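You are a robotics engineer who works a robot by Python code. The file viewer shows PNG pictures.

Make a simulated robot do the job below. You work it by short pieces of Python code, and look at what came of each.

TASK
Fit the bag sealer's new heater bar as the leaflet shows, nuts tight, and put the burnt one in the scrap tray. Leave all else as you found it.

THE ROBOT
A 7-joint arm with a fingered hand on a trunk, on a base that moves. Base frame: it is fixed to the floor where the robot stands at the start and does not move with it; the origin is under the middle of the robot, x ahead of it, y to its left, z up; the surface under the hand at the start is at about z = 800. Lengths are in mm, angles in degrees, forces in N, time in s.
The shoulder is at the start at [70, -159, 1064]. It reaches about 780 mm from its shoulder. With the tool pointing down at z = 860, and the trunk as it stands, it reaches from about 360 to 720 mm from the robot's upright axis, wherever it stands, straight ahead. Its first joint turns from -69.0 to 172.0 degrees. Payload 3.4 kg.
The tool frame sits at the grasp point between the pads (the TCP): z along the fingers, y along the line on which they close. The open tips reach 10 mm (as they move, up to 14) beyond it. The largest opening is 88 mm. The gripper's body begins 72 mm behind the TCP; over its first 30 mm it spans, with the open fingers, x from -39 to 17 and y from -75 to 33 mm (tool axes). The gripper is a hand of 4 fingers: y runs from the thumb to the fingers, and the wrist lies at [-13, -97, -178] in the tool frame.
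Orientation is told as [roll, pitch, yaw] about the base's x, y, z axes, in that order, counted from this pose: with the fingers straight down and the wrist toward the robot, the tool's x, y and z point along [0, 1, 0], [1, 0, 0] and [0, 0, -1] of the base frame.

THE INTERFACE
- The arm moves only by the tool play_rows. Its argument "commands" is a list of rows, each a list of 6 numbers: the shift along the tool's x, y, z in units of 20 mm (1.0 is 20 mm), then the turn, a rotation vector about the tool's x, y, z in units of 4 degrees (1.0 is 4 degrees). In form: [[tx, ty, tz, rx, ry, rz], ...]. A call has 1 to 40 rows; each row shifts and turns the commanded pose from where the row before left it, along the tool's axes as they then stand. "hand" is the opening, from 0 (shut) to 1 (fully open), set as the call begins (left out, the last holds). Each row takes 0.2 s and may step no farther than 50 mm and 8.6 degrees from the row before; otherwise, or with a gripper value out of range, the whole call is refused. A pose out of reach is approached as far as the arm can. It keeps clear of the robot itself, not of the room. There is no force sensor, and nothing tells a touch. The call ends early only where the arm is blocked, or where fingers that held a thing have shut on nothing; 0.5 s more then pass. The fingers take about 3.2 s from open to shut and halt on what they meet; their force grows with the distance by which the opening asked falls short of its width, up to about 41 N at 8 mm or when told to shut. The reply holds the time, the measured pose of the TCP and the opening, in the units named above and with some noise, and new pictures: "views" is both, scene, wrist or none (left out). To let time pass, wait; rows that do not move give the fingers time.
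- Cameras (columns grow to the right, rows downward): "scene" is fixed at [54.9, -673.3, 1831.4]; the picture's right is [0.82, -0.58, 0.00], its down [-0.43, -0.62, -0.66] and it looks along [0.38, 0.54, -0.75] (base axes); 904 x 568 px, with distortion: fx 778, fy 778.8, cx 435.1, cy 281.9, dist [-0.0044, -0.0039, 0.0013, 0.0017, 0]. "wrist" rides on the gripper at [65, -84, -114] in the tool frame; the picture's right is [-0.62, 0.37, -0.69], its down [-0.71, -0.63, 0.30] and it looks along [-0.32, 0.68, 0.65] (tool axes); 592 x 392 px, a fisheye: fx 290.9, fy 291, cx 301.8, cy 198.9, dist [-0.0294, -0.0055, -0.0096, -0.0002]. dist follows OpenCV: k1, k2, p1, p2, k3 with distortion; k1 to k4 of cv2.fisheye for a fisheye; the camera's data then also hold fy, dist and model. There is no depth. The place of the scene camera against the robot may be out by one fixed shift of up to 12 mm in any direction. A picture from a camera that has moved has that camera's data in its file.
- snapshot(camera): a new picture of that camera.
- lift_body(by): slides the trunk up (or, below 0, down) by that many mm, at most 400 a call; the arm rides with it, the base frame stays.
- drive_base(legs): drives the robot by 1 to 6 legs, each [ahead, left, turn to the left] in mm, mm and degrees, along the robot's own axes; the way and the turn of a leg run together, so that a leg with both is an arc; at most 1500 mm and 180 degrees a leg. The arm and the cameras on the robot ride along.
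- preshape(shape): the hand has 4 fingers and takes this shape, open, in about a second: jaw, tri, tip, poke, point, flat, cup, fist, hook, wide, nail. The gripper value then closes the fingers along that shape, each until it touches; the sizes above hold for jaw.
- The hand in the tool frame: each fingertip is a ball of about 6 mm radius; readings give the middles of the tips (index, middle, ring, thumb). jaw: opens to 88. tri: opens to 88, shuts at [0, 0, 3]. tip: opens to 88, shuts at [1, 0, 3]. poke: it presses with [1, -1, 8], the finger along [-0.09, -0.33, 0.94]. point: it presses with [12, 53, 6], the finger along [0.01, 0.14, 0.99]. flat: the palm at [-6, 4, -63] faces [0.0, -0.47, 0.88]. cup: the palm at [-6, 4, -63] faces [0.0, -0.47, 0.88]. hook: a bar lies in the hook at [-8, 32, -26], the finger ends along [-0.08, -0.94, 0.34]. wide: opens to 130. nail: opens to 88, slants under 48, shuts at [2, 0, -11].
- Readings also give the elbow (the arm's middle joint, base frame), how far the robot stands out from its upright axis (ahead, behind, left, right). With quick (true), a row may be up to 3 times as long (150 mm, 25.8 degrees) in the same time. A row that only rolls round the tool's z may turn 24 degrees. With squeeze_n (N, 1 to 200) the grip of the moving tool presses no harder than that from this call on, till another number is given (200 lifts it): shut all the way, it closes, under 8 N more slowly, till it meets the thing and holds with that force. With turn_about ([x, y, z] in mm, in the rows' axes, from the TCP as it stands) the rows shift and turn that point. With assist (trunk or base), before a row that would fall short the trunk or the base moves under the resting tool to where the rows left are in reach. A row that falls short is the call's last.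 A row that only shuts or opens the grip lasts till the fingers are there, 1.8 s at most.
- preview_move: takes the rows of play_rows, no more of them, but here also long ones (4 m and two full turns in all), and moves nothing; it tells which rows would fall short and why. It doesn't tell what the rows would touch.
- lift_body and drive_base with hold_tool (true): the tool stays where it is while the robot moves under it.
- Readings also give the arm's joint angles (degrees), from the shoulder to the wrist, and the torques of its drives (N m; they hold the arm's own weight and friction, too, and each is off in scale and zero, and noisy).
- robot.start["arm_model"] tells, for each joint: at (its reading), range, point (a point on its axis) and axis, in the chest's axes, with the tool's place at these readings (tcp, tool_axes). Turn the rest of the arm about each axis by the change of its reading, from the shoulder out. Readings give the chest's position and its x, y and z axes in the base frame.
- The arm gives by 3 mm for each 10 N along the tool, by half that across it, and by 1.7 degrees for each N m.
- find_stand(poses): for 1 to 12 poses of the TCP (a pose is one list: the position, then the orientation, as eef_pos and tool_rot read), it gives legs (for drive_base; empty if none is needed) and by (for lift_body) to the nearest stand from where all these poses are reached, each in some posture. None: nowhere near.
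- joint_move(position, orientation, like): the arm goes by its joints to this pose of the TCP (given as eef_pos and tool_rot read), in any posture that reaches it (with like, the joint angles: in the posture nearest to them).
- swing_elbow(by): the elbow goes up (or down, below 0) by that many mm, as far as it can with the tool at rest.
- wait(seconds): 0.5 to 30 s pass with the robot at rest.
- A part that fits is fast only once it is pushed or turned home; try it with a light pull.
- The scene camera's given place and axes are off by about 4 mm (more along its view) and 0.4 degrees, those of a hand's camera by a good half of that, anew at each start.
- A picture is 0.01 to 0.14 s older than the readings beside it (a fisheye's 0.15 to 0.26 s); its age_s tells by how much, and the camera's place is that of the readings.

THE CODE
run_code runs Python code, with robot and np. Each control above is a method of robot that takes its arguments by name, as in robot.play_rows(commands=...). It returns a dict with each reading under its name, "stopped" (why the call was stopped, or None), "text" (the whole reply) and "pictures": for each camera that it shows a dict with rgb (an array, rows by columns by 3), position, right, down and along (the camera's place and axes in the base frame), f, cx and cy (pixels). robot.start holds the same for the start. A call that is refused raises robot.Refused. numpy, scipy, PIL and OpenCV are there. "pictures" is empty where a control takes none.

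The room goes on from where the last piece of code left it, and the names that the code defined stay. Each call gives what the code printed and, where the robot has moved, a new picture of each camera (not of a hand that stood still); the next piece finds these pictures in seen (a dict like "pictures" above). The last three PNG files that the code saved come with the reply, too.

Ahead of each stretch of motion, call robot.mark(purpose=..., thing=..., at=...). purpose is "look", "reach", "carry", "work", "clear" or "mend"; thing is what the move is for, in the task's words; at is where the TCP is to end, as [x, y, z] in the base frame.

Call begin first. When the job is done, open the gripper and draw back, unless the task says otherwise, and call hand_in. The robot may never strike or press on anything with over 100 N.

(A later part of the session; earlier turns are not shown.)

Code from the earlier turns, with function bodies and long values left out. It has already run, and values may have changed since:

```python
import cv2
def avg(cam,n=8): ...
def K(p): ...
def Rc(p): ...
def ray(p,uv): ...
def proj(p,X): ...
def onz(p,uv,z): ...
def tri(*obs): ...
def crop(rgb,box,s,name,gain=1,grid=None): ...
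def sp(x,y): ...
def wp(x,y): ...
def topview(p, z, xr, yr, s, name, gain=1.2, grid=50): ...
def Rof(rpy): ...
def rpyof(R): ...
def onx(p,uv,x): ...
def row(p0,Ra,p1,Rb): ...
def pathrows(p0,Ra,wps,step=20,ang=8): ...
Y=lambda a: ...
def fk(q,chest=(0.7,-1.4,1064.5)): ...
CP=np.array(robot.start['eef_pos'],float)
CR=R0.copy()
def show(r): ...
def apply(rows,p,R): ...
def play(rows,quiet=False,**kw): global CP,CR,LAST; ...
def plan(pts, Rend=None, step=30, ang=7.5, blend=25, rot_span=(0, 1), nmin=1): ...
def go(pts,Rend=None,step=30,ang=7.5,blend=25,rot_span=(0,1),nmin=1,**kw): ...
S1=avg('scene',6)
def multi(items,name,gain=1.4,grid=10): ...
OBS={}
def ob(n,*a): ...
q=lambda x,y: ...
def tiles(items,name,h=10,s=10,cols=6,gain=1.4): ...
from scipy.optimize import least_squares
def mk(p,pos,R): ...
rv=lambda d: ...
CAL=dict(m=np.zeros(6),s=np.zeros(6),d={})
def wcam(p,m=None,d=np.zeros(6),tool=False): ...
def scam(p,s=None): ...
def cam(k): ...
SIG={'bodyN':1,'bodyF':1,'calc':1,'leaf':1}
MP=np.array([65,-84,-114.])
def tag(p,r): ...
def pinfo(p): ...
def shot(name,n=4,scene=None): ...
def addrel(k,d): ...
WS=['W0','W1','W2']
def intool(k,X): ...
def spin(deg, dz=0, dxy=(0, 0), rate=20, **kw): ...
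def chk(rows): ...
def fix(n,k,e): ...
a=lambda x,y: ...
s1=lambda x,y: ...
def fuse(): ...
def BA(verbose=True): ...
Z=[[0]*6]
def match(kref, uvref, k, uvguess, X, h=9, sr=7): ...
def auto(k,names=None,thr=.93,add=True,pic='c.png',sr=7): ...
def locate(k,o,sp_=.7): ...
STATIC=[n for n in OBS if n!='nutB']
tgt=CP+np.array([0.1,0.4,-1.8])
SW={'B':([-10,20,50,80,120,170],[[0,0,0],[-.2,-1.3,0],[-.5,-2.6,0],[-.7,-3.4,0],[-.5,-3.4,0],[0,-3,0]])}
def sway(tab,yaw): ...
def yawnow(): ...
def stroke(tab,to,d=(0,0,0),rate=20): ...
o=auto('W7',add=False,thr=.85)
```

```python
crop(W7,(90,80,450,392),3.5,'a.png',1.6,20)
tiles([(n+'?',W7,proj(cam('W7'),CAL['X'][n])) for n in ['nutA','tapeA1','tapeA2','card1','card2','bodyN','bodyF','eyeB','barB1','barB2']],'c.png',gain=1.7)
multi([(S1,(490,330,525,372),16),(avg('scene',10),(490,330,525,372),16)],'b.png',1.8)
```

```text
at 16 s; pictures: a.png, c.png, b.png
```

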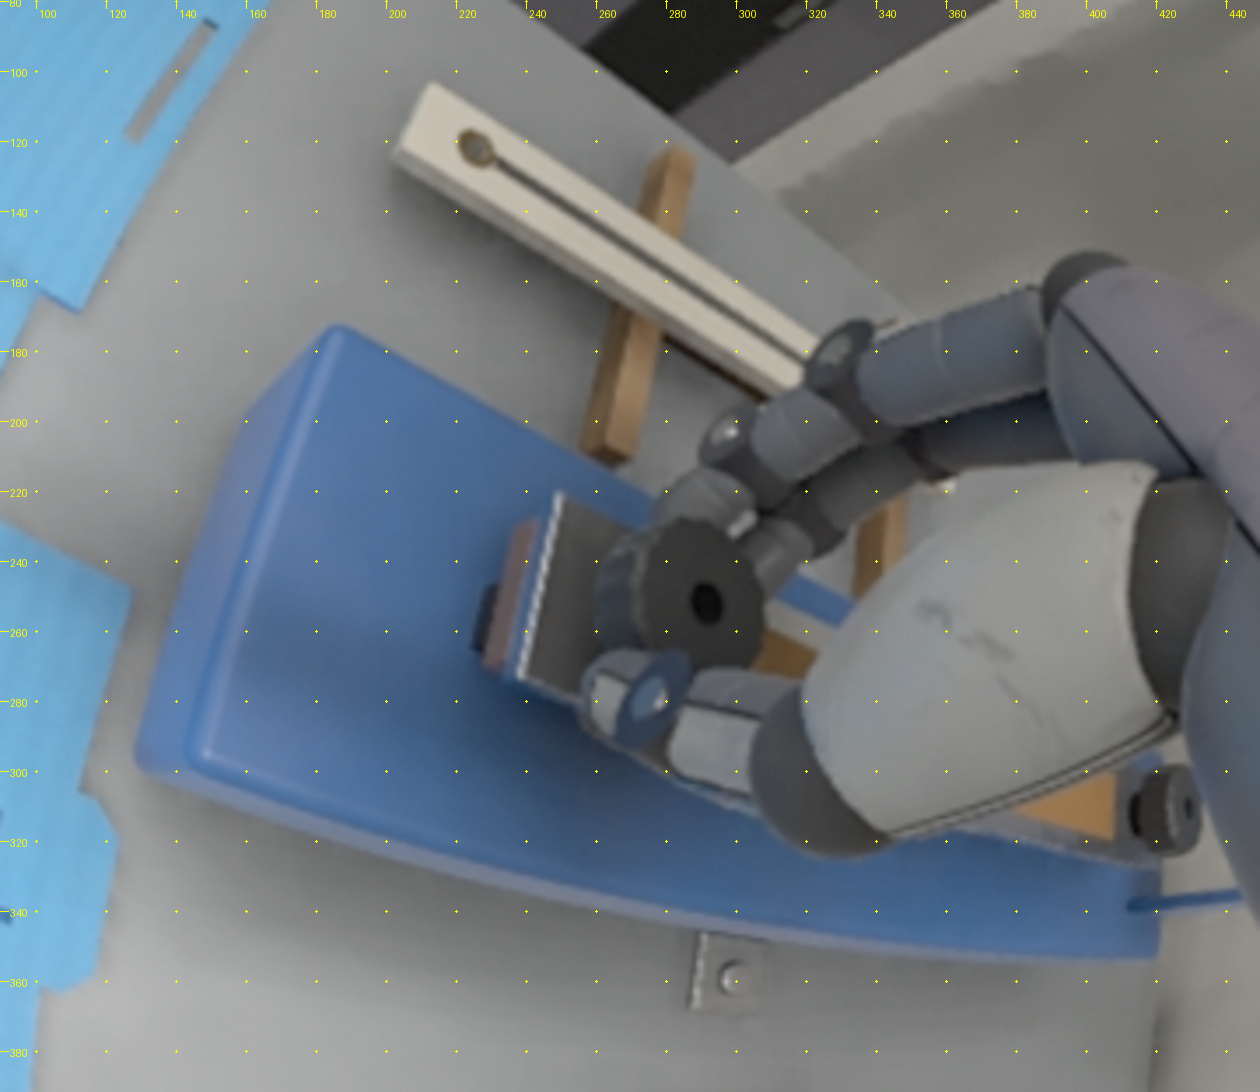

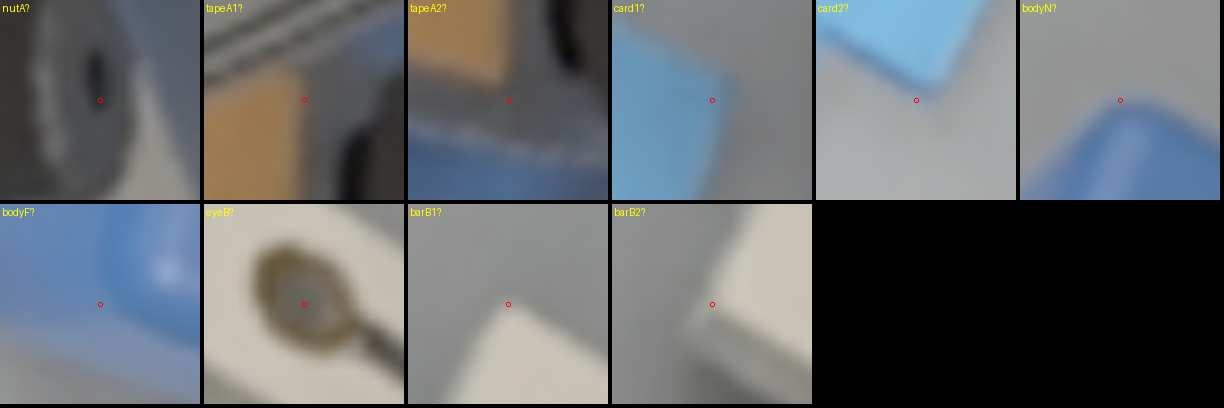

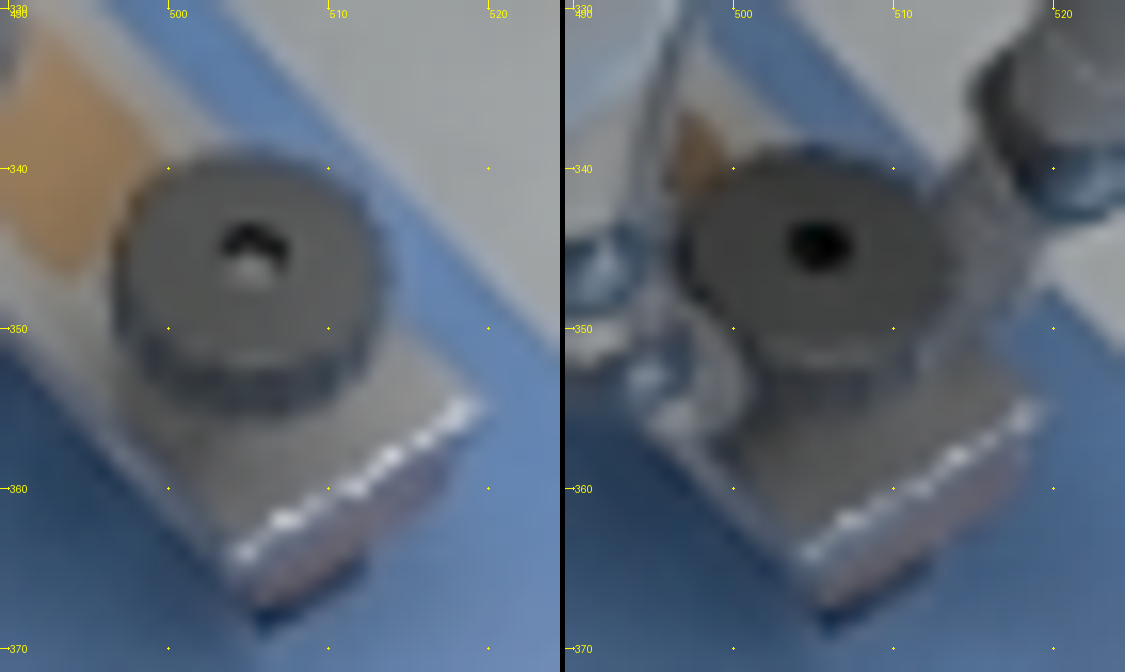

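```python
addrel('W7',dict(nutA=(-.5,-2.2),tapeA1=(0,-2.6),tapeA2=(0,-.9),card1=(2.0,-2.1),card2=(1.6,-.5),eyeB=(0,-.5),barB1=(0,-.6),barB2=(-.3,.2)))
STATIC=[n for n in STATIC if not n.startswith('body')]
BA()
def nutz(p,uv,xy):
    d=ray(p,uv);o=p['position'];t=((np.array(xy)-o[:2])@d[:2])/(d[:2]@d[:2]);return o+t*d
NB=CAL['X']['nutB'][:2].copy()
print(nutz(cam('W7'),(291.4,251.8),NB),nutz(cam('W5'),(288.3,254.5),NB),nutz(cam('S1'),(505.4,344.9),NB))
```

```text
resid W1 tapeA1 [0.21 0.83]
cost 78.9722543586602 dof 173 mount [-1.17  5.36  4.84 -0.04 -0.14  0.2 ] [0.45 0.46 0.51 0.09 0.09 0.14] scene [ 5.47 -0.69 -3.89  0.16  0.03 -0.07]
W0 [ 0.24 -1.23 -0.23 -0.08  0.04 -0.01] true-cmd [ 0.88 -0.83  0.68]
W1 [-0.56 -0.76 -0.47 -0.09  0.05  0.17] true-cmd [0.55 0.92 1.23]
W2 [ 0.44 -0.05  0.27  0.01 -0.03 -0.04] true-cmd [ 0.68 -0.18  1.16]
W3 [-0.54  0.88  0.42  0.06  0.02  0.06] true-cmd [0.68 0.36 0.77]
W4 [-0.23  0.72 -0.01  0.03  0.01 -0.39] true-cmd [-0.08 -2.85  0.63]
W5 [ 0.25  0.55  0.43 -0.05 -0.08  0.24] true-cmd [ 0.59 -0.47  3.08]
W7 [ 0.36 -0.1  -0.39 -0.08 -0.   -0.1 ] true-cmd [ 0.9  -1.19  1.48]
nutB [ 542.25 -169.56  897.43] [0.3  0.28 0.52]
nutA [541.77   9.43 897.61] [0.59 0.79 0.57]
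tapeB1 [ 533.08 -153.35  882.52] [0.31 0.31 0.58]
tapeB2 [ 550.86 -153.28  882.56] [0.34 0.31 0.58]
tapeA1 [533.05  -7.   882.56] [0.53 0.69 0.58]
tapeA2 [550.95  -7.1  882.49] [0.55 0.69 0.57]
bodyN [ 503.92 -222.79  854.01] [0.59 0.65 1.02]
bodyF [ 580.59 -222.69  853.97] [0.86 0.72 1.03]
card2 [ 502.01 -266.15  801.18] [0.39 0.45 0.76]
leaf [ 737.44 -246.53  804.68] [1.63 1.   1.44]
calc [ 638.88 -110.17  804.62] [1.39 0.59 1.74]
tab [481.3  -77.01 803.24] [0.43 0.48 0.86]
eyeB [ 421.09 -200.72  821.17] [0.51 0.43 0.75]
eyeA [415.49 -20.77 821.11] [0.71 0.95 0.78]
barB1 [ 410.05 -219.01  821.3 ] [0.56 0.46 0.75]
barB2 [ 433.52 -218.54  820.77] [0.49 0.42 0.75]
barA1 [402.86  -3.49 821.15] [0.76 1.03 0.78]
barA2 [426.96  -2.46 821.11] [0.72 1.01 0.78]
card1 [ 548.86 -231.89  801.48] [0.37 0.36 0.82]
[ 542.58 -169.36  898.26] [ 542.24 -169.57  897.46] [ 542.35 -169.66  898.47]
at 16 s; pictures: none, as the robot has not moved
```

```python
SW['B']=([-20,-10,20,50,80,120,160],[[.6,0,0],[.6,-.2,0],[.4,-1.4,0],[.1,-2.4,0],[-.1,-2.9,0],[.3,-2.5,0],[.9,-1.2,0]])
def strokeTo(tab,to,xyz,rate=20):
    # xyz: true x,y wanted, commanded z; correction spread along the stroke
    y0=yawnow();cur=CP+sway(tab,y0);return stroke(tab,to,np.array(xyz)-cur,rate)
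def hole(p,g=(292,253),r=14):
    a=p['rgb'].astype(float).mean(2);u0,v0=int(g[0])-r,int(g[1])-r;w=a[v0:v0+2*r+1,u0:u0+2*r+1]
    b=cv2.GaussianBlur(w,(0,0),2);i,j=np.unravel_index(b.argmin(),b.shape)
    V,U=np.mgrid[:w.shape[0],:w.shape[1]];dd=np.hypot(U-j,V-i)
    bg=np.median(w[(dd>8)&(dd<11)]);m=np.clip((bg-w)/(bg-b.min())-.25,0,.5)*(dd<9)
    return np.array([(m*U).sum()/m.sum()+u0,(m*V).sum()/m.sum()+v0]),round(m.sum()*2,1)
NW=[7]
def look(names=None,thr=.93,pic=None,sp_=.7):
    NW[0]+=1;k='W%d'%NW[0];p=tag(avg('wrist',4),LAST);globals()[k]=p
    p['tp']=((p['position']-p['tR']@MP)+p['ep'])/2
    o=auto(k,names,add=False,thr=thr,pic=pic);p['o']=o
    if len(o)>=2: locate(k,o,sp_)
    else: pinfo(p)
    return k
def nutstate(k,xy):
    uv,ar=hole(globals()[k]);X=nutz(cam(k),uv,xy);print('   hole',uv,ar,'nut top',X,'in tool',intool(k,X));return X
robot.mark(purpose='reach',thing='right thumb nut',at=[*NB,893])
r=play(Z+strokeTo('B',-15,[*NB,891]),hand=36/88)
k=look();nutstate(k,NB)
robot.mark(purpose='work',thing='right thumb nut',at=[*NB,895])
r=play(Z*2+strokeTo('B',155,[*NB,893.3],18),hand=.12)
k=look();nutstate(k,NB)
multi([(W8,(250,215,320,290),8),(W9,(250,215,320,290),8)],'a.png',1.9)
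```

```text
t 20.2 pos [542.1, -170.3, 893.8] rot [0.1, -0.2, -15.1] open 35.6 stop None
   cmd [ 541.7 -169.5  891. ] [  0.   0. -15.] tips [[6.7, 22.8, 2.8], [-6.1, 24.0, 3.1], [-21.0, -6.3, -46.4], [0.0, -25.6, 2.8]]
   q [147.3, -10.2, -6.2, 110.3, 9.7, -1.9, 9.7] tau [10.19, 0.74, -1.09, -3.65, -0.04, 0.36, -0.06] chest [1.0, -0.7, 1064.0]
W8 true tcp [ 542.08 -170.45  893.49] [  0.02  -0.42 -15.21] true-cmd [ 0.43 -0.99  2.49] d [-0.18  0.08 -0.28 -0.02 -0.11  0.05] n 6 cost 4.1
   hole [292.63 252.15] 92.6 nut top [ 542.47 -169.4   898.47] in tool [ 1.12  0.14 -4.98]
t 23.9 pos [543.0, -168.5, 893.1] rot [-0.2, -0.3, 154.7] open 16.8 stop None
   cmd [ 541.4 -168.2  893.3] [  0.   0. 155.] tips [[8.8, 14.3, 2.9], [-8.2, 14.4, 1.6], [-21.3, -3.5, -55.1], [0.7, -15.5, 1.7]]
   q [101.5, 16.9, 49.7, 32.3, -31.2, -111.9, -143.8] tau [15.19, -0.48, 2.26, -2.29, 0.39, -1.43, 0.05] chest [2.9, -1.4, 1062.7]
W9 true tcp [ 543.51 -168.65  893.53] [ -0.23  -0.26 153.45] true-cmd [ 2.08 -0.45  0.23] d [ 0.39  0.76 -0.07 -0.01 -0.03 -1.18] n 5 cost 16.1
   hole [293.48 252.  ] 95.9 nut top [ 542.79 -169.31  898.78] in tool [ 0.89  0.37 -5.25]
at 24 s; pictures: scene, wrist, a.png
```

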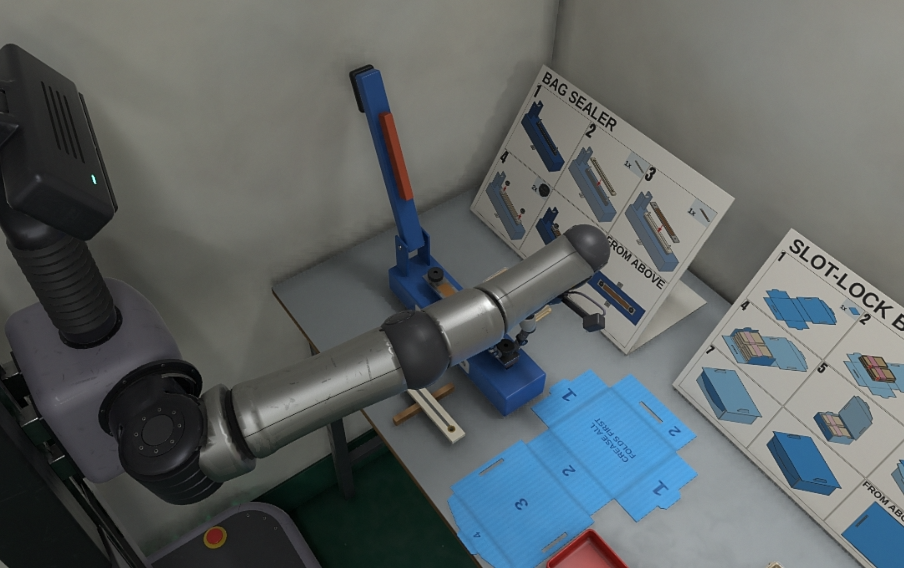

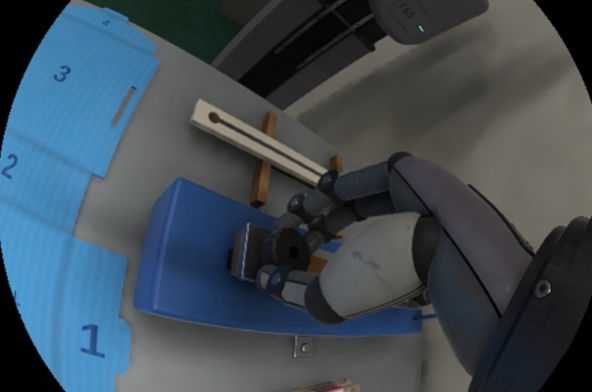

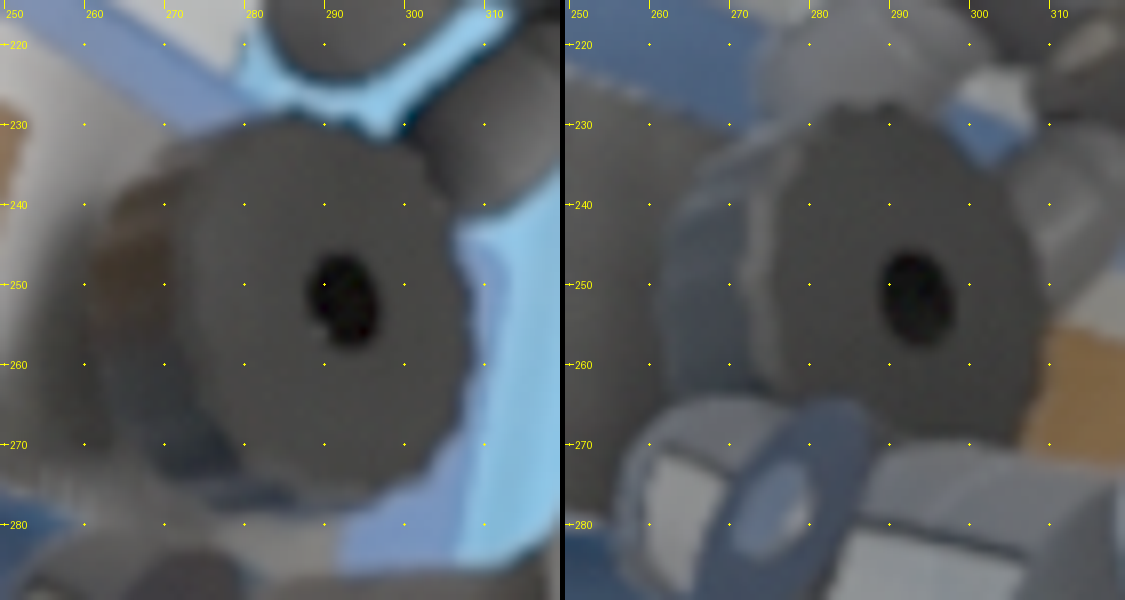

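```python
import time
_look=look
def look(*a,**k):
    time.sleep(.6);return _look(*a,**k)
k=look();nutstate(k,NB)
def shole(g):
    p=avg('scene',8);a=p['rgb'].astype(float).mean(2);r=5;u0,v0=int(g[0])-r,int(g[1])-r;w=a[v0:v0+2*r+1,u0:u0+2*r+1]
    b=cv2.GaussianBlur(w,(0,0),.8);i,j=np.unravel_index(b.argmin(),b.shape);V,U=np.mgrid[:w.shape[0],:w.shape[1]];dd=np.hypot(U-j,V-i)
    bg=np.median(w[(dd>3)&(dd<5)]);m=np.clip((bg-w)/(bg-b.min())-.2,0,1)*(dd<3.3)
    return nutz(scam(p),np.array([(m*U).sum()/m.sum()+u0,(m*V).sum()/m.sum()+v0]),NB)
print('scene',shole((505,344)))
robot.mark(purpose='reach',thing='right thumb nut',at=[*NB,894])
r=play(Z+strokeTo('B',-15,[*NB,891.8],23),hand=35/88)
k=look();nutstate(k,NB)
robot.mark(purpose='work',thing='right thumb nut',at=[*NB,896])
r=play(Z*2+strokeTo('B',155,[*NB,894.5],20),hand=.12)
k=look();nutstate(k,NB);print('scene',shole((505,344)))
```

```text
W10 true tcp [ 543.51 -168.65  893.53] [ -0.23  -0.26 153.45] true-cmd [ 2.08 -0.45  0.23] d [ 0.39  0.76 -0.06 -0.01 -0.03 -1.17] n 5 cost 16.0
   hole [293.46 252.  ] 97.3 nut top [ 542.79 -169.31  898.77] in tool [ 0.89  0.37 -5.25]
scene [ 542.46 -169.76  898.78]
t 27.5 pos [542.0, -170.8, 894.1] rot [0.0, -0.2, -15.0] open 36.4 stop None
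   cmd [ 541.7 -169.5  891.8] [  0.   0. -15.] tips [[7.1, 23.5, 2.4], [-8.1, 23.3, 2.6], [-21.1, -6.5, -45.7], [-0.6, -25.3, 2.1]]
   q [147.5, -9.8, -6.0, 110.4, 4.2, -1.9, 14.9] tau [10.14, 0.61, -0.82, -3.53, -0.04, 0.34, -0.04] chest [1.4, -0.9, 1063.4]
W11 true tcp [ 541.9  -170.73  893.45] [  0.11  -0.39 -15.12] true-cmd [ 0.24 -1.26  1.65] d [-0.42 -0.48 -0.43  0.04 -0.12 -0.02] n 6 cost 2.6
   hole [293.27 251.58] 91.8 nut top [ 542.36 -169.48  899.09] in tool [ 1.34  0.17 -5.64]
t 31.1 pos [542.6, -168.3, 894.0] rot [0.1, -0.2, 155.1] open 17.4 stop None
   cmd [ 541.4 -168.2  894.5] [  0.   0. 155.] tips [[7.1, 15.6, 2.7], [-7.1, 13.6, 2.5], [-20.8, -3.9, -54.4], [0.7, -15.1, 1.9]]
   q [100.9, 16.3, 50.2, 31.0, -32.1, -112.6, -144.3] tau [16.16, -0.14, 2.09, -3.0, 0.09, -1.07, 0.02] chest [1.4, -1.4, 1064.1]
W12 true tcp [ 543.84 -168.05  893.96] [ -0.02  -0.28 154.42] true-cmd [ 2.42  0.15 -0.54] d [ 1.    0.6  -0.6   0.   -0.1  -0.66] n 5 cost 10.5
   hole [292.99 251.7 ] 91.8 nut top [ 543.13 -169.13  899.32] in tool [ 1.28  0.2  -5.36]
scene [ 542.42 -169.72  899.69]
at 31 s; pictures: scene, wrist
```

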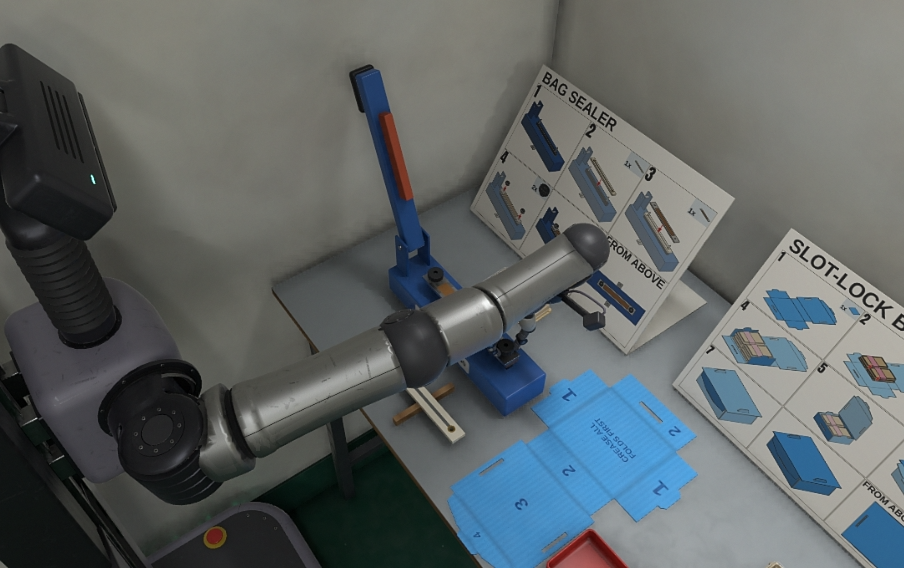

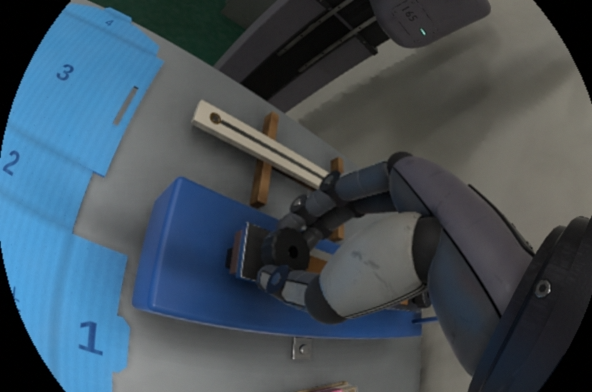

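```python
top=899.7;TURN=600
for i in range(3):
    robot.mark(purpose='reach',thing='right thumb nut',at=[*NB,top-5])
    r=play(Z+strokeTo('B',-15,[NB[0],NB[1]+.6,top-7],23),hand=35/88,quiet=True)
    k=look();t0=nutstate(k,NB)[2]
    robot.mark(purpose='work',thing='right thumb nut',at=[*NB,top-3])
    r=play(Z*2+strokeTo('B',155,[*NB,top-3.7],20),hand=.12)
    TURN+=170
    k=look();t1=nutstate(k,NB)[2];ts=shole((505,343.5))[2];print('TURN',TURN,'start',t0,'end',t1,'scene',ts)
    if r['stopped'] or (t1+ts)/2>t0+1.4: break
    top=t0+.6
```

```text
W13 true tcp [ 542.05 -170.19  895.89] [ -0.03  -0.33 -14.67] true-cmd [ 0.39 -1.32  3.19] d [-0.05  0.31  0.57 -0.04 -0.1   0.7 ] n 6 cost 12.4
   hole [291.   253.35] 90.9 nut top [ 542.28 -169.54  899.27] in tool [ 0.68  0.08 -3.38]
t 38.1 pos [541.3, -172.5, 897.1] rot [-0.2, 0.0, 154.6] open 17.0 stop None
   cmd [ 541.4 -168.2  896. ] [  0.   0. 155.] tips [[7.1, 15.1, 3.4], [-7.0, 16.4, 2.6], [-21.5, -4.8, -55.1], [0.2, -13.2, 2.6]]
   q [101.3, 17.5, 51.8, 32.4, -33.2, -112.2, -143.3] tau [16.62, -1.41, 3.11, -2.77, 0.82, -0.64, -0.1] chest [1.6, -1.9, 1063.1]
W14 true tcp [ 543.47 -171.03  896.07] [ -0.2    0.04 153.03] true-cmd [ 2.04 -2.83  0.07] d [ 0.51  1.09 -0.62  0.03 -0.08 -1.5 ] n 5 cost 21.4
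   hole [295.07 253.58] 91.2 nut top [ 542.75 -169.35  899.99] in tool [-1.19  1.4  -3.91]
TURN 770 start 899.2716368114524 end 899.9854386091763 scene 900.5732296562591
W15 true tcp [ 543.23 -170.07  894.67] [  0.    -0.29 -15.01] true-cmd [ 1.58 -1.21  1.79] d [-0.22  0.41 -0.18  0.02 -0.24  0.12] n 6 cost 7.8
   hole [293.01 254.83] 98.2 nut top [ 542.32 -169.51  899.8 ] in tool [ 0.31 -1.   -5.14]
t 45.3 pos [543.7, -171.5, 895.5] rot [-0.1, -0.2, 154.8] open 16.3 stop None
   cmd [ 541.4 -168.2  896.2] [  0.   0. 155.] tips [[8.2, 13.8, 3.6], [-8.9, 14.8, 3.1], [-22.5, -3.3, -54.2], [0.3, -14.5, 1.4]]
   q [100.4, 17.5, 54.5, 31.7, -35.6, -112.9, -143.0] tau [18.66, -0.74, 3.69, -2.38, 1.03, -0.7, -0.09] chest [1.9, -2.4, 1063.3]
W16 true tcp [ 544.22 -170.08  895.73] [ -0.1   -0.17 154.44] true-cmd [ 2.79 -1.88 -0.45] d [ 0.39  1.24 -0.05  0.02 -0.04 -0.37] n 5 cost 6.1
   hole [294.42 251.77] 94.2 nut top [ 542.82 -169.29  900.03] in tool [-0.12  1.62 -4.3 ]
TURN 940 start 899.8009433563337 end 900.0320871355946 scene 900.9751848211793
W17 true tcp [ 542.52 -169.74  895.31] [  0.08  -0.27 -15.12] true-cmd [ 0.87 -0.88  1.91] d [ 0.16  0.06  0.66  0.01 -0.19  0.12] n 6 cost 6.7
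   hole [293.58 253.83] 96.0 nut top [ 542.35 -169.49  900.32] in tool [ 0.2  -0.21 -5.02]
t 53.1 pos [542.9, -169.9, 894.0] rot [-0.5, -0.3, 154.8] open 17.1 stop None
   cmd [ 541.4 -168.2  896.7] [  0.   0. 155.] tips [[7.9, 14.8, 2.4], [-8.3, 15.1, 3.4], [-21.6, -3.8, -54.4], [0.9, -14.7, 2.1]]
   q [99.9, 17.7, 56.1, 31.6, -36.7, -113.1, -142.8] tau [18.16, -0.79, 3.26, -2.86, 0.68, -0.98, -0.03] chest [1.6, -0.4, 1064.7]
W18 true tcp [ 544.08 -169.41  894.93] [ -0.35  -0.22 154.03] true-cmd [ 2.66 -1.21 -1.77] d [ 0.68  0.5   0.04 -0.02 -0.03 -0.72] n 5 cost 10.3
   hole [295.13 251.24] 96.0 nut top [ 542.81 -169.3   900.49] in tool [ 0.42  1.21 -5.56]
TURN 1110 start 900.3224699681678 end 900.4922532983725 scene 901.2050036615349
at 53 s; pictures: scene, wrist
```

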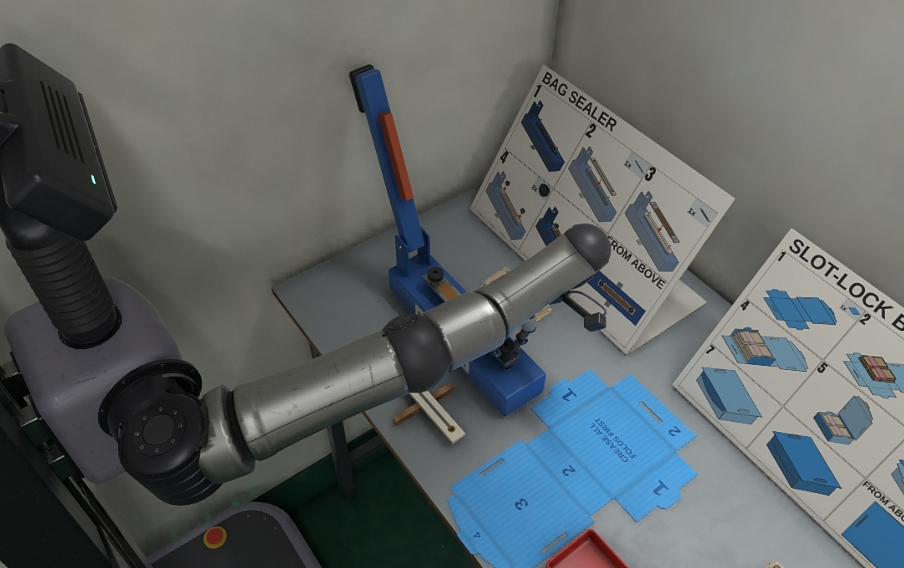

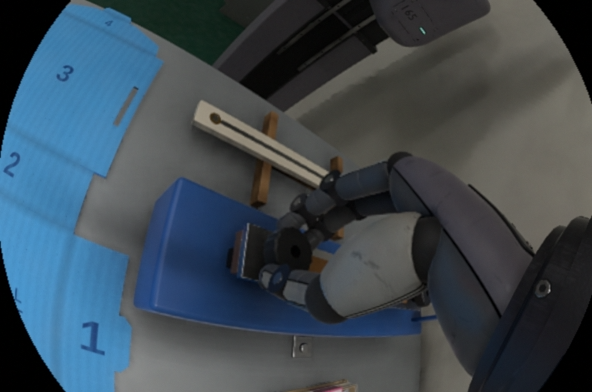

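```python
def unB(n):
    global top,TURN
    for i in range(n):
        robot.mark(purpose='reach',thing='right thumb nut',at=[*NB,top-5])
        r=play(Z+strokeTo('B',-15,[NB[0]-.2,NB[1]+.9,top-7],23),hand=35/88,quiet=True)
        k=look();t0=nutstate(k,NB)[2]
        if r['stopped'] or t0<top-.8: print('nut lower than expected',t0,top);break
        robot.mark(purpose='work',thing='right thumb nut',at=[*NB,top-3])
        r=play(Z*2+strokeTo('B',155,[NB[0]-.8,NB[1]+.3,top-3.5],20),hand=.12)
        TURN+=170
        k=look();t1=nutstate(k,NB)[2];ts=shole((505.5,343))[2];print('TURN',TURN,'start',t0,'end',t1,'scene',ts)
        top=t0+.5
        if r['stopped'] or t1>t0+1.2 or r['joint torques'][0]<16: break
unB(3)
```

```text
W19 true tcp [ 542.42 -169.02  896.44] [  0.04  -0.4  -14.71] true-cmd [ 0.96 -0.46  2.51] d [-0.34  0.33  0.54 -0.01 -0.04  0.44] n 6 cost 8.5
   hole [293.51 254.77] 94.4 nut top [ 542.26 -169.56  900.57] in tool [-0.56  0.01 -4.13]
t 60.4 pos [542.1, -172.4, 896.4] rot [0.0, -0.4, 155.0] open 14.7 stop None
   cmd [ 540.6 -167.9  897.4] [  0.   0. 155.] tips [[9.3, 11.9, 3.3], [-2.0, 15.1, 4.0], [-20.4, -3.7, -55.6], [-2.2, -16.4, 2.3]]
   q [99.7, 17.9, 57.6, 31.5, -38.2, -114.0, -142.4] tau [18.09, -1.17, 2.93, -2.6, 0.76, -0.6, -0.04] chest [2.1, -1.6, 1063.7]
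W20 true tcp [ 542.44 -171.11  895.92] [  0.01  -0.44 154.59] true-cmd [ 1.81 -3.21 -1.5 ] d [ 0.87  0.59 -0.69  0.01 -0.11 -0.46] n 5 cost 8.8
   hole [297.16 256.07] 91.9 nut top [ 543.19 -169.12  901.18] in tool [-2.12  0.21 -5.26]
TURN 1280 start 900.5652933569647 end 901.1780622290531 scene 901.3548444752346
W21 true tcp [ 543.04 -169.4   896.28] [  0.12  -0.44 -14.55] true-cmd [ 1.59 -0.84  2.21] d [-0.73  1.04  0.18  0.02 -0.05  0.65] n 6 cost 13.2
   hole [293.65 255.06] 95.5 nut top [ 542.35 -169.49  901.14] in tool [-0.25 -0.61 -4.87]
t 67.8 pos [542.2, -171.0, 896.8] rot [-0.2, -0.4, 155.0] open 14.3 stop None
   cmd [ 540.6 -167.9  897.6] [  0.   0. 155.] tips [[6.9, 13.5, 4.0], [-4.9, 14.9, 3.8], [-20.3, -4.7, -55.3], [-1.9, -15.6, 2.1]]
   q [99.2, 18.1, 59.4, 31.3, -39.5, -114.2, -142.2] tau [17.32, -0.23, 2.91, -2.8, 0.26, -0.4, -0.08] chest [0.4, -1.7, 1064.8]
W22 true tcp [ 542.62 -169.7   896.49] [ -0.2   -0.5  154.66] true-cmd [ 1.99 -1.8  -1.08] d [ 0.27  0.43 -0.17 -0.01 -0.04 -0.31] n 5 cost 4.7
   hole [294.87 254.38] 94.0 nut top [ 542.87 -169.27  901.66] in tool [-0.52 -0.   -5.18]
TURN 1450 start 901.144917254575 end 901.6632815054732 scene 901.8859464711873
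W23 true tcp [ 542.56 -169.22  896.86] [  0.07  -0.18 -14.89] true-cmd [ 1.11 -0.66  2.21] d [ 0.1   1.21  0.29 -0.05 -0.16  0.42] n 6 cost 10.6
   hole [293.8  254.77] 92.2 nut top [ 542.24 -169.57  901.45] in tool [-0.42 -0.21 -4.59]
t 75.4 pos [542.4, -169.5, 898.5] rot [0.1, -0.3, 154.7] open 17.6 stop None
   cmd [ 540.6 -167.9  898.1] [  0.   0. 155.] tips [[8.5, 14.4, 3.5], [-7.6, 15.0, 3.0], [-20.9, -3.5, -55.1], [-1.6, -15.0, 2.2]]
   q [99.2, 17.5, 59.5, 30.5, -39.6, -114.6, -141.8] tau [15.23, -0.71, 2.72, -1.26, 0.58, -0.28, -0.03] chest [0.8, -2.2, 1064.7]
W24 true tcp [ 543.38 -169.15  899.03] [  0.03  -0.38 154.72] true-cmd [ 2.75 -1.25  0.88] d [ 1.1   0.33  0.57  0.01 -0.01  0.05] n 5 cost 3.6
   hole [295.94 253.31] 88.2 nut top [ 543.36 -169.02  905.31] in tool [-0.11  0.11 -6.28]
TURN 1620 start 901.4508677695509 end 905.3070974267916 scene 906.2678254835103
at 75 s; pictures: scene, wrist
```

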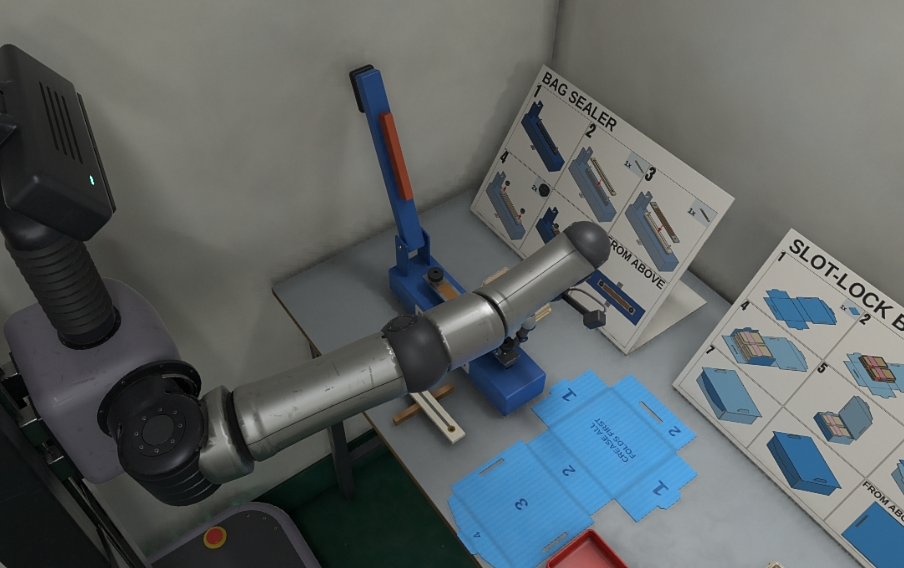

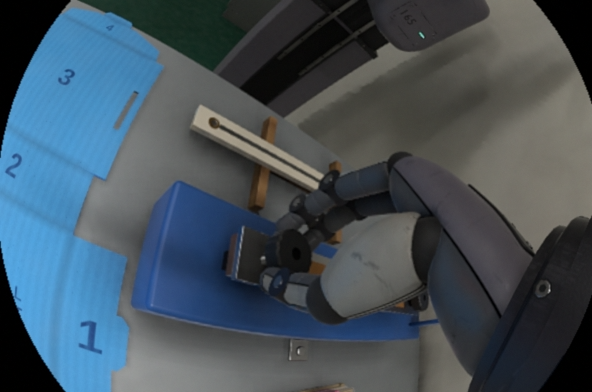

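```python
robot.mark(purpose='carry',thing='right thumb nut',at=[468,-188,809])
r=go([[CP[0]-.5,CP[1],930],[468,-186,925],[468,-186,822]],Y(90),step=22,blend=20,rot_span=(.08,.75))
k=look(pic='c.png',thr=.88);print(hole(globals()[k]))
crop(globals()[k],(0,0,592,392),2.2,'a.png',1.5,50)
```

```text
t 79.4 pos [469.4, -185.9, 823.6] rot [0.0, 0.2, 89.8] open 18.8 stop None
   cmd [ 468. -186.  822.] [ 0.  0. 90.] tips [[5.7, 14.5, 2.8], [-7.6, 15.0, 3.0], [-20.9, -3.5, -55.1], [-1.5, -16.9, 1.8]]
   q [115.9, 56.9, 43.3, 94.0, -35.8, -53.4, -83.1] tau [10.77, -2.12, 4.33, -0.72, 0.3, 0.09, 0.02] chest [0.9, -1.6, 1065.0]
W25 true tcp [ 469.5  -183.75  824.11] [-0.02  0.17 90.13] true-cmd [1.5  2.25 2.11] d [-0.2   1.63  0.33 -0.1   0.05  0.32] n 5 cost 10.5
(array([296.37, 254.33]), np.float64(96.5))
at 79 s; pictures: scene, wrist, c.png, a.png
```

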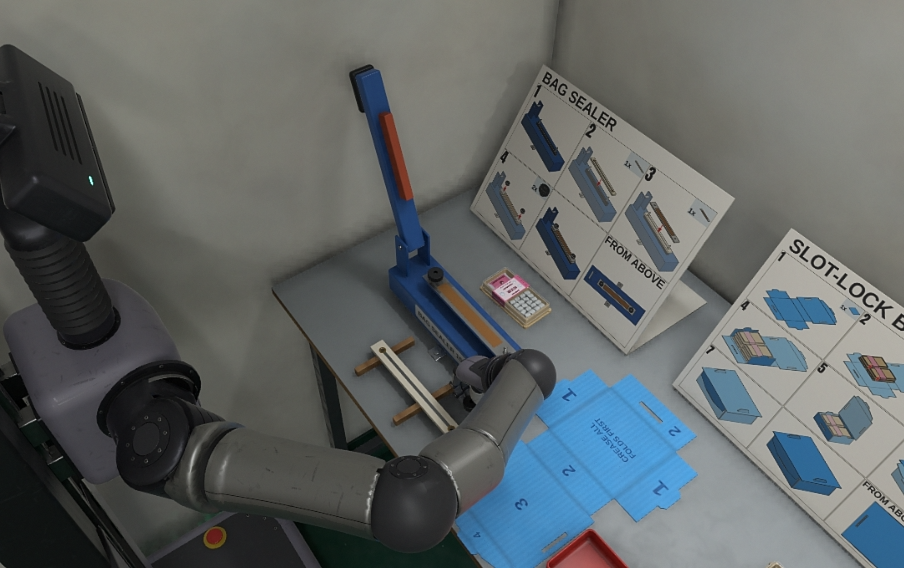

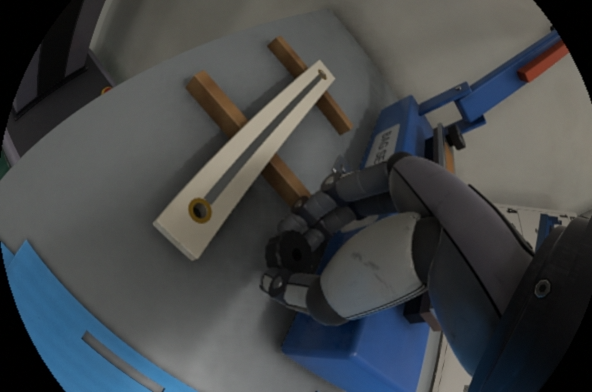

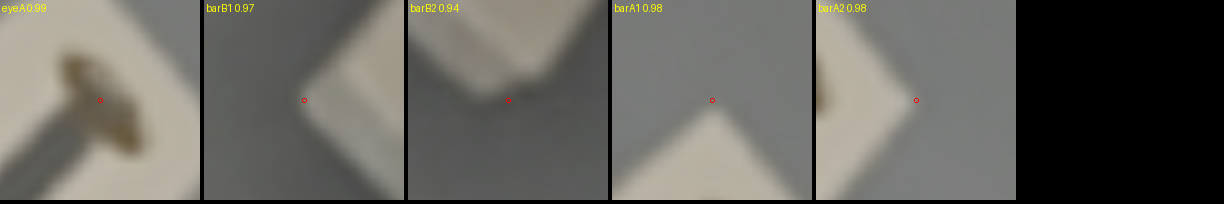

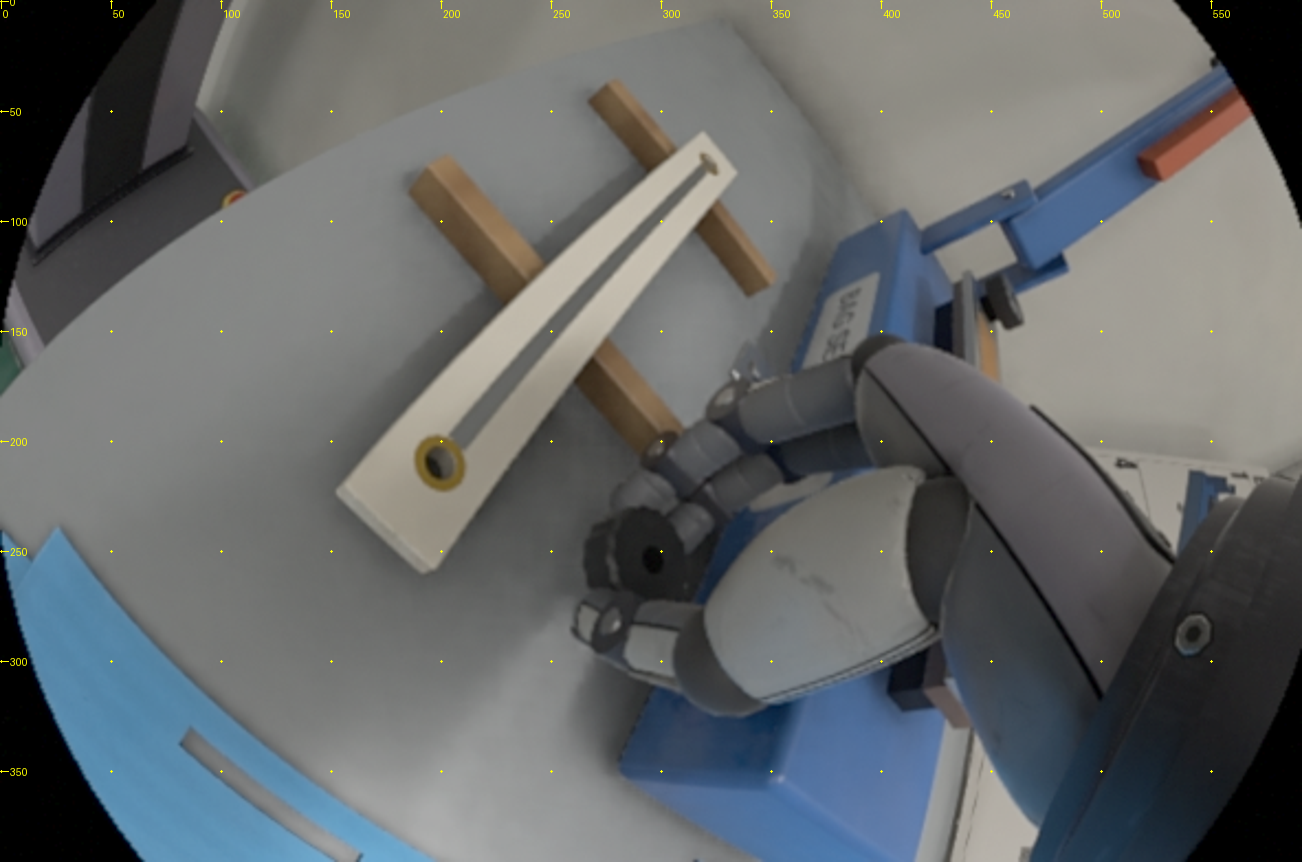

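```python
def force(r,r0):
    p,R,pts,ax=fk(r['joint angles'],r['chest position'])
    J=np.cross(ax,p-pts)/1000;d=np.array(r['joint torques'])-np.array(r0['joint torques']);w=1/np.array([.5,.5,.3,.3,.08,.08,.05])
    return -np.linalg.lstsq(J*w[:,None],d*w,rcond=None)[0]
r0=LAST
r=go([[468,-186,807]],step=8)
print('force on hand',force(r,r0))
k=look(thr=.88);print(hole(globals()[k]))
multi([(W25,(230,195,340,325),5),(globals()[k],(230,195,340,325),5)],'a.png',1.9)
```

```text
t 80.5 pos [468.4, -185.0, 810.9] rot [0.1, 0.1, 89.9] open 18.9 stop None
   cmd [ 468. -186.  807.] [ 0.  0. 90.] tips [[5.7, 14.1, 3.0], [-7.6, 15.0, 3.0], [-20.9, -3.5, -55.1], [-1.5, -16.9, 1.8]]
   q [113.7, 56.4, 43.4, 93.0, -35.3, -52.3, -84.8] tau [8.59, -1.65, 3.8, -0.68, 0.07, 0.07, -0.05] chest [0.6, -1.4, 1065.1]
force on hand [-0.02 -0.13  3.12]
W26 true tcp [ 470.03 -183.32  811.21] [ 0.08  0.2  90.01] true-cmd [2.03 2.68 4.21] d [ 0.66  1.03 -0.23 -0.22  0.03  0.04] n 5 cost 7.4
(array([296.48, 254.11]), np.float64(101.8))
at 80 s; pictures: scene, wrist, a.png
```

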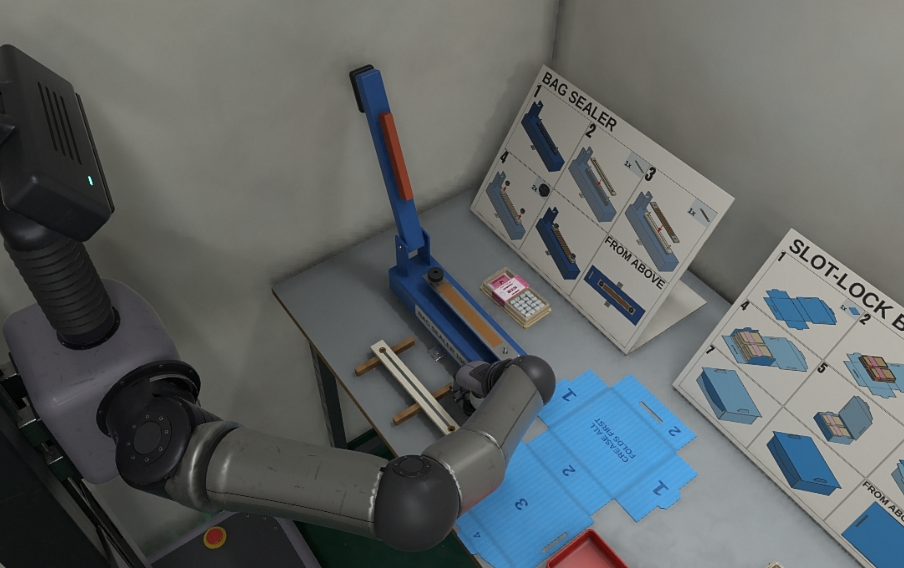

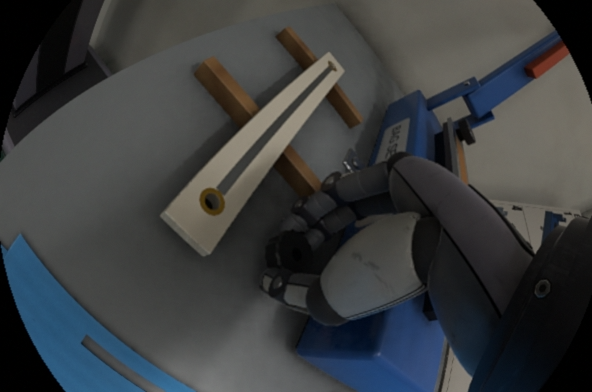

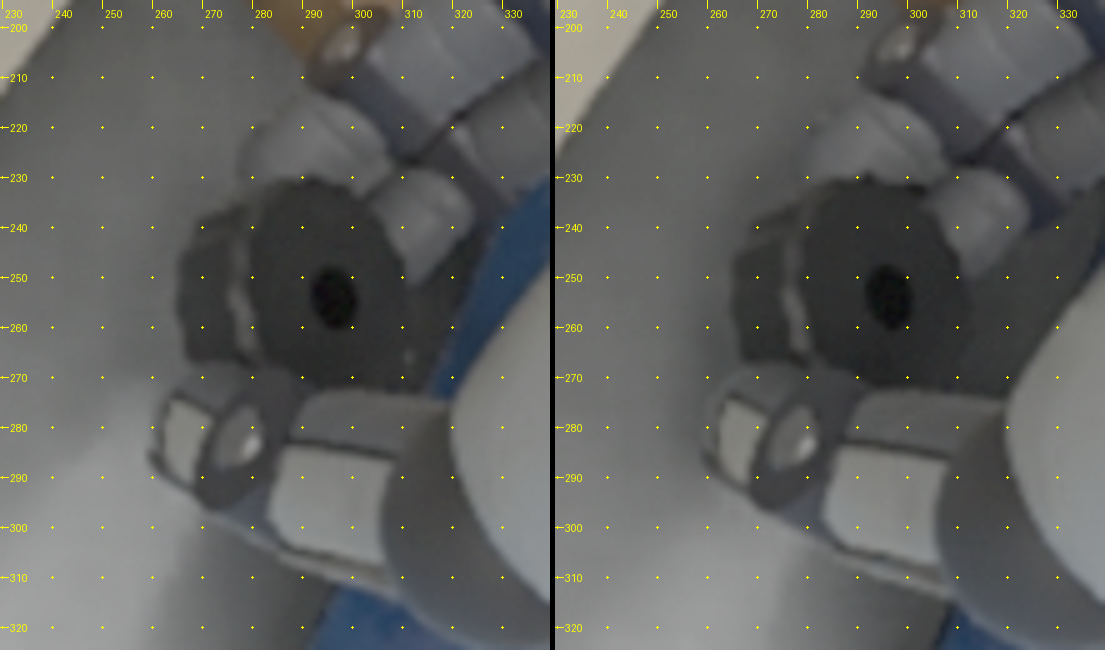

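```python
PARKB=dict(CP=CP.copy(),CR=CR.copy())
robot.mark(purpose='clear',thing='right thumb nut',at=[468,-186,811])
r=play(Z*2,hand=36/88)
k=look(thr=.88);uv,ar=hole(globals()[k]);PARKB['k']=k;PARKB['X']=onz(cam(k),uv,815.3);print(uv,ar,PARKB['X'])
multi([(globals()[k],(230,195,340,325),6)],'a.png',1.9)
NA=CAL['X']['nutA'][:2].copy()
if np.abs(uv-[296,254]).max()<5:
    robot.mark(purpose='reach',thing='left thumb nut',at=[*NA,893])
    r=go([[468,-186,930],[NA[0]-1,NA[1]-1,935],[NA[0]-1,NA[1]-1,915]],Y(25),step=35,blend=40,rot_span=(.2,.9))
    k=look(thr=.9,pic='c.png');print(intool(k,CAL['X']['nutA']))
    S3=avg('scene',10)
```

```text
t 82.3 pos [469.1, -185.4, 811.3] rot [0.2, 0.1, 89.9] open 34.4 stop None
   cmd [ 468. -186.  807.] [ 0.  0. 90.] tips [[6.5, 23.4, 3.5], [-7.7, 24.2, 3.7], [-20.7, -5.9, -46.7], [-0.2, -25.4, 2.7]]
   q [113.7, 56.4, 43.4, 93.0, -35.3, -52.3, -84.8] tau [9.78, -2.62, 3.91, -0.81, 0.15, -0.08, -0.01] chest [0.7, -1.5, 1065.1]
W27 true tcp [ 469.82 -183.25  810.62] [ 0.11  0.31 89.99] true-cmd [1.82 2.75 3.62] d [ 0.14  1.43 -0.71 -0.32 -0.01  0.05] n 5 cost 5.1
[297.66 254.25] 101.3 [ 472.08 -181.53  815.3 ]
t 86.8 pos [541.7, 6.2, 915.8] rot [0.2, 0.4, 25.1] open 37.7 stop None
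   cmd [540.8   8.4 915. ] [ 0.  0. 25.] tips [[7.5, 24.1, 2.5], [-6.4, 23.4, 2.9], [-20.7, -5.9, -46.7], [0.2, -24.6, 2.7]]
   q [144.2, 1.3, 22.0, 101.4, -36.9, -10.6, 22.2] tau [10.58, 2.24, 1.32, -3.46, -0.02, 0.43, -0.07] chest [1.0, -0.8, 1064.4]
W28 true tcp [541.42   7.44 916.16] [ 0.17  0.22 24.94] true-cmd [ 0.65 -0.99  1.16] d [-0.6   0.78 -0.08  0.05  0.04 -0.06] n 2 cost 1.3
[ 1.6   1.22 18.56]
at 87 s; pictures: scene, wrist, a.png, c.png
```

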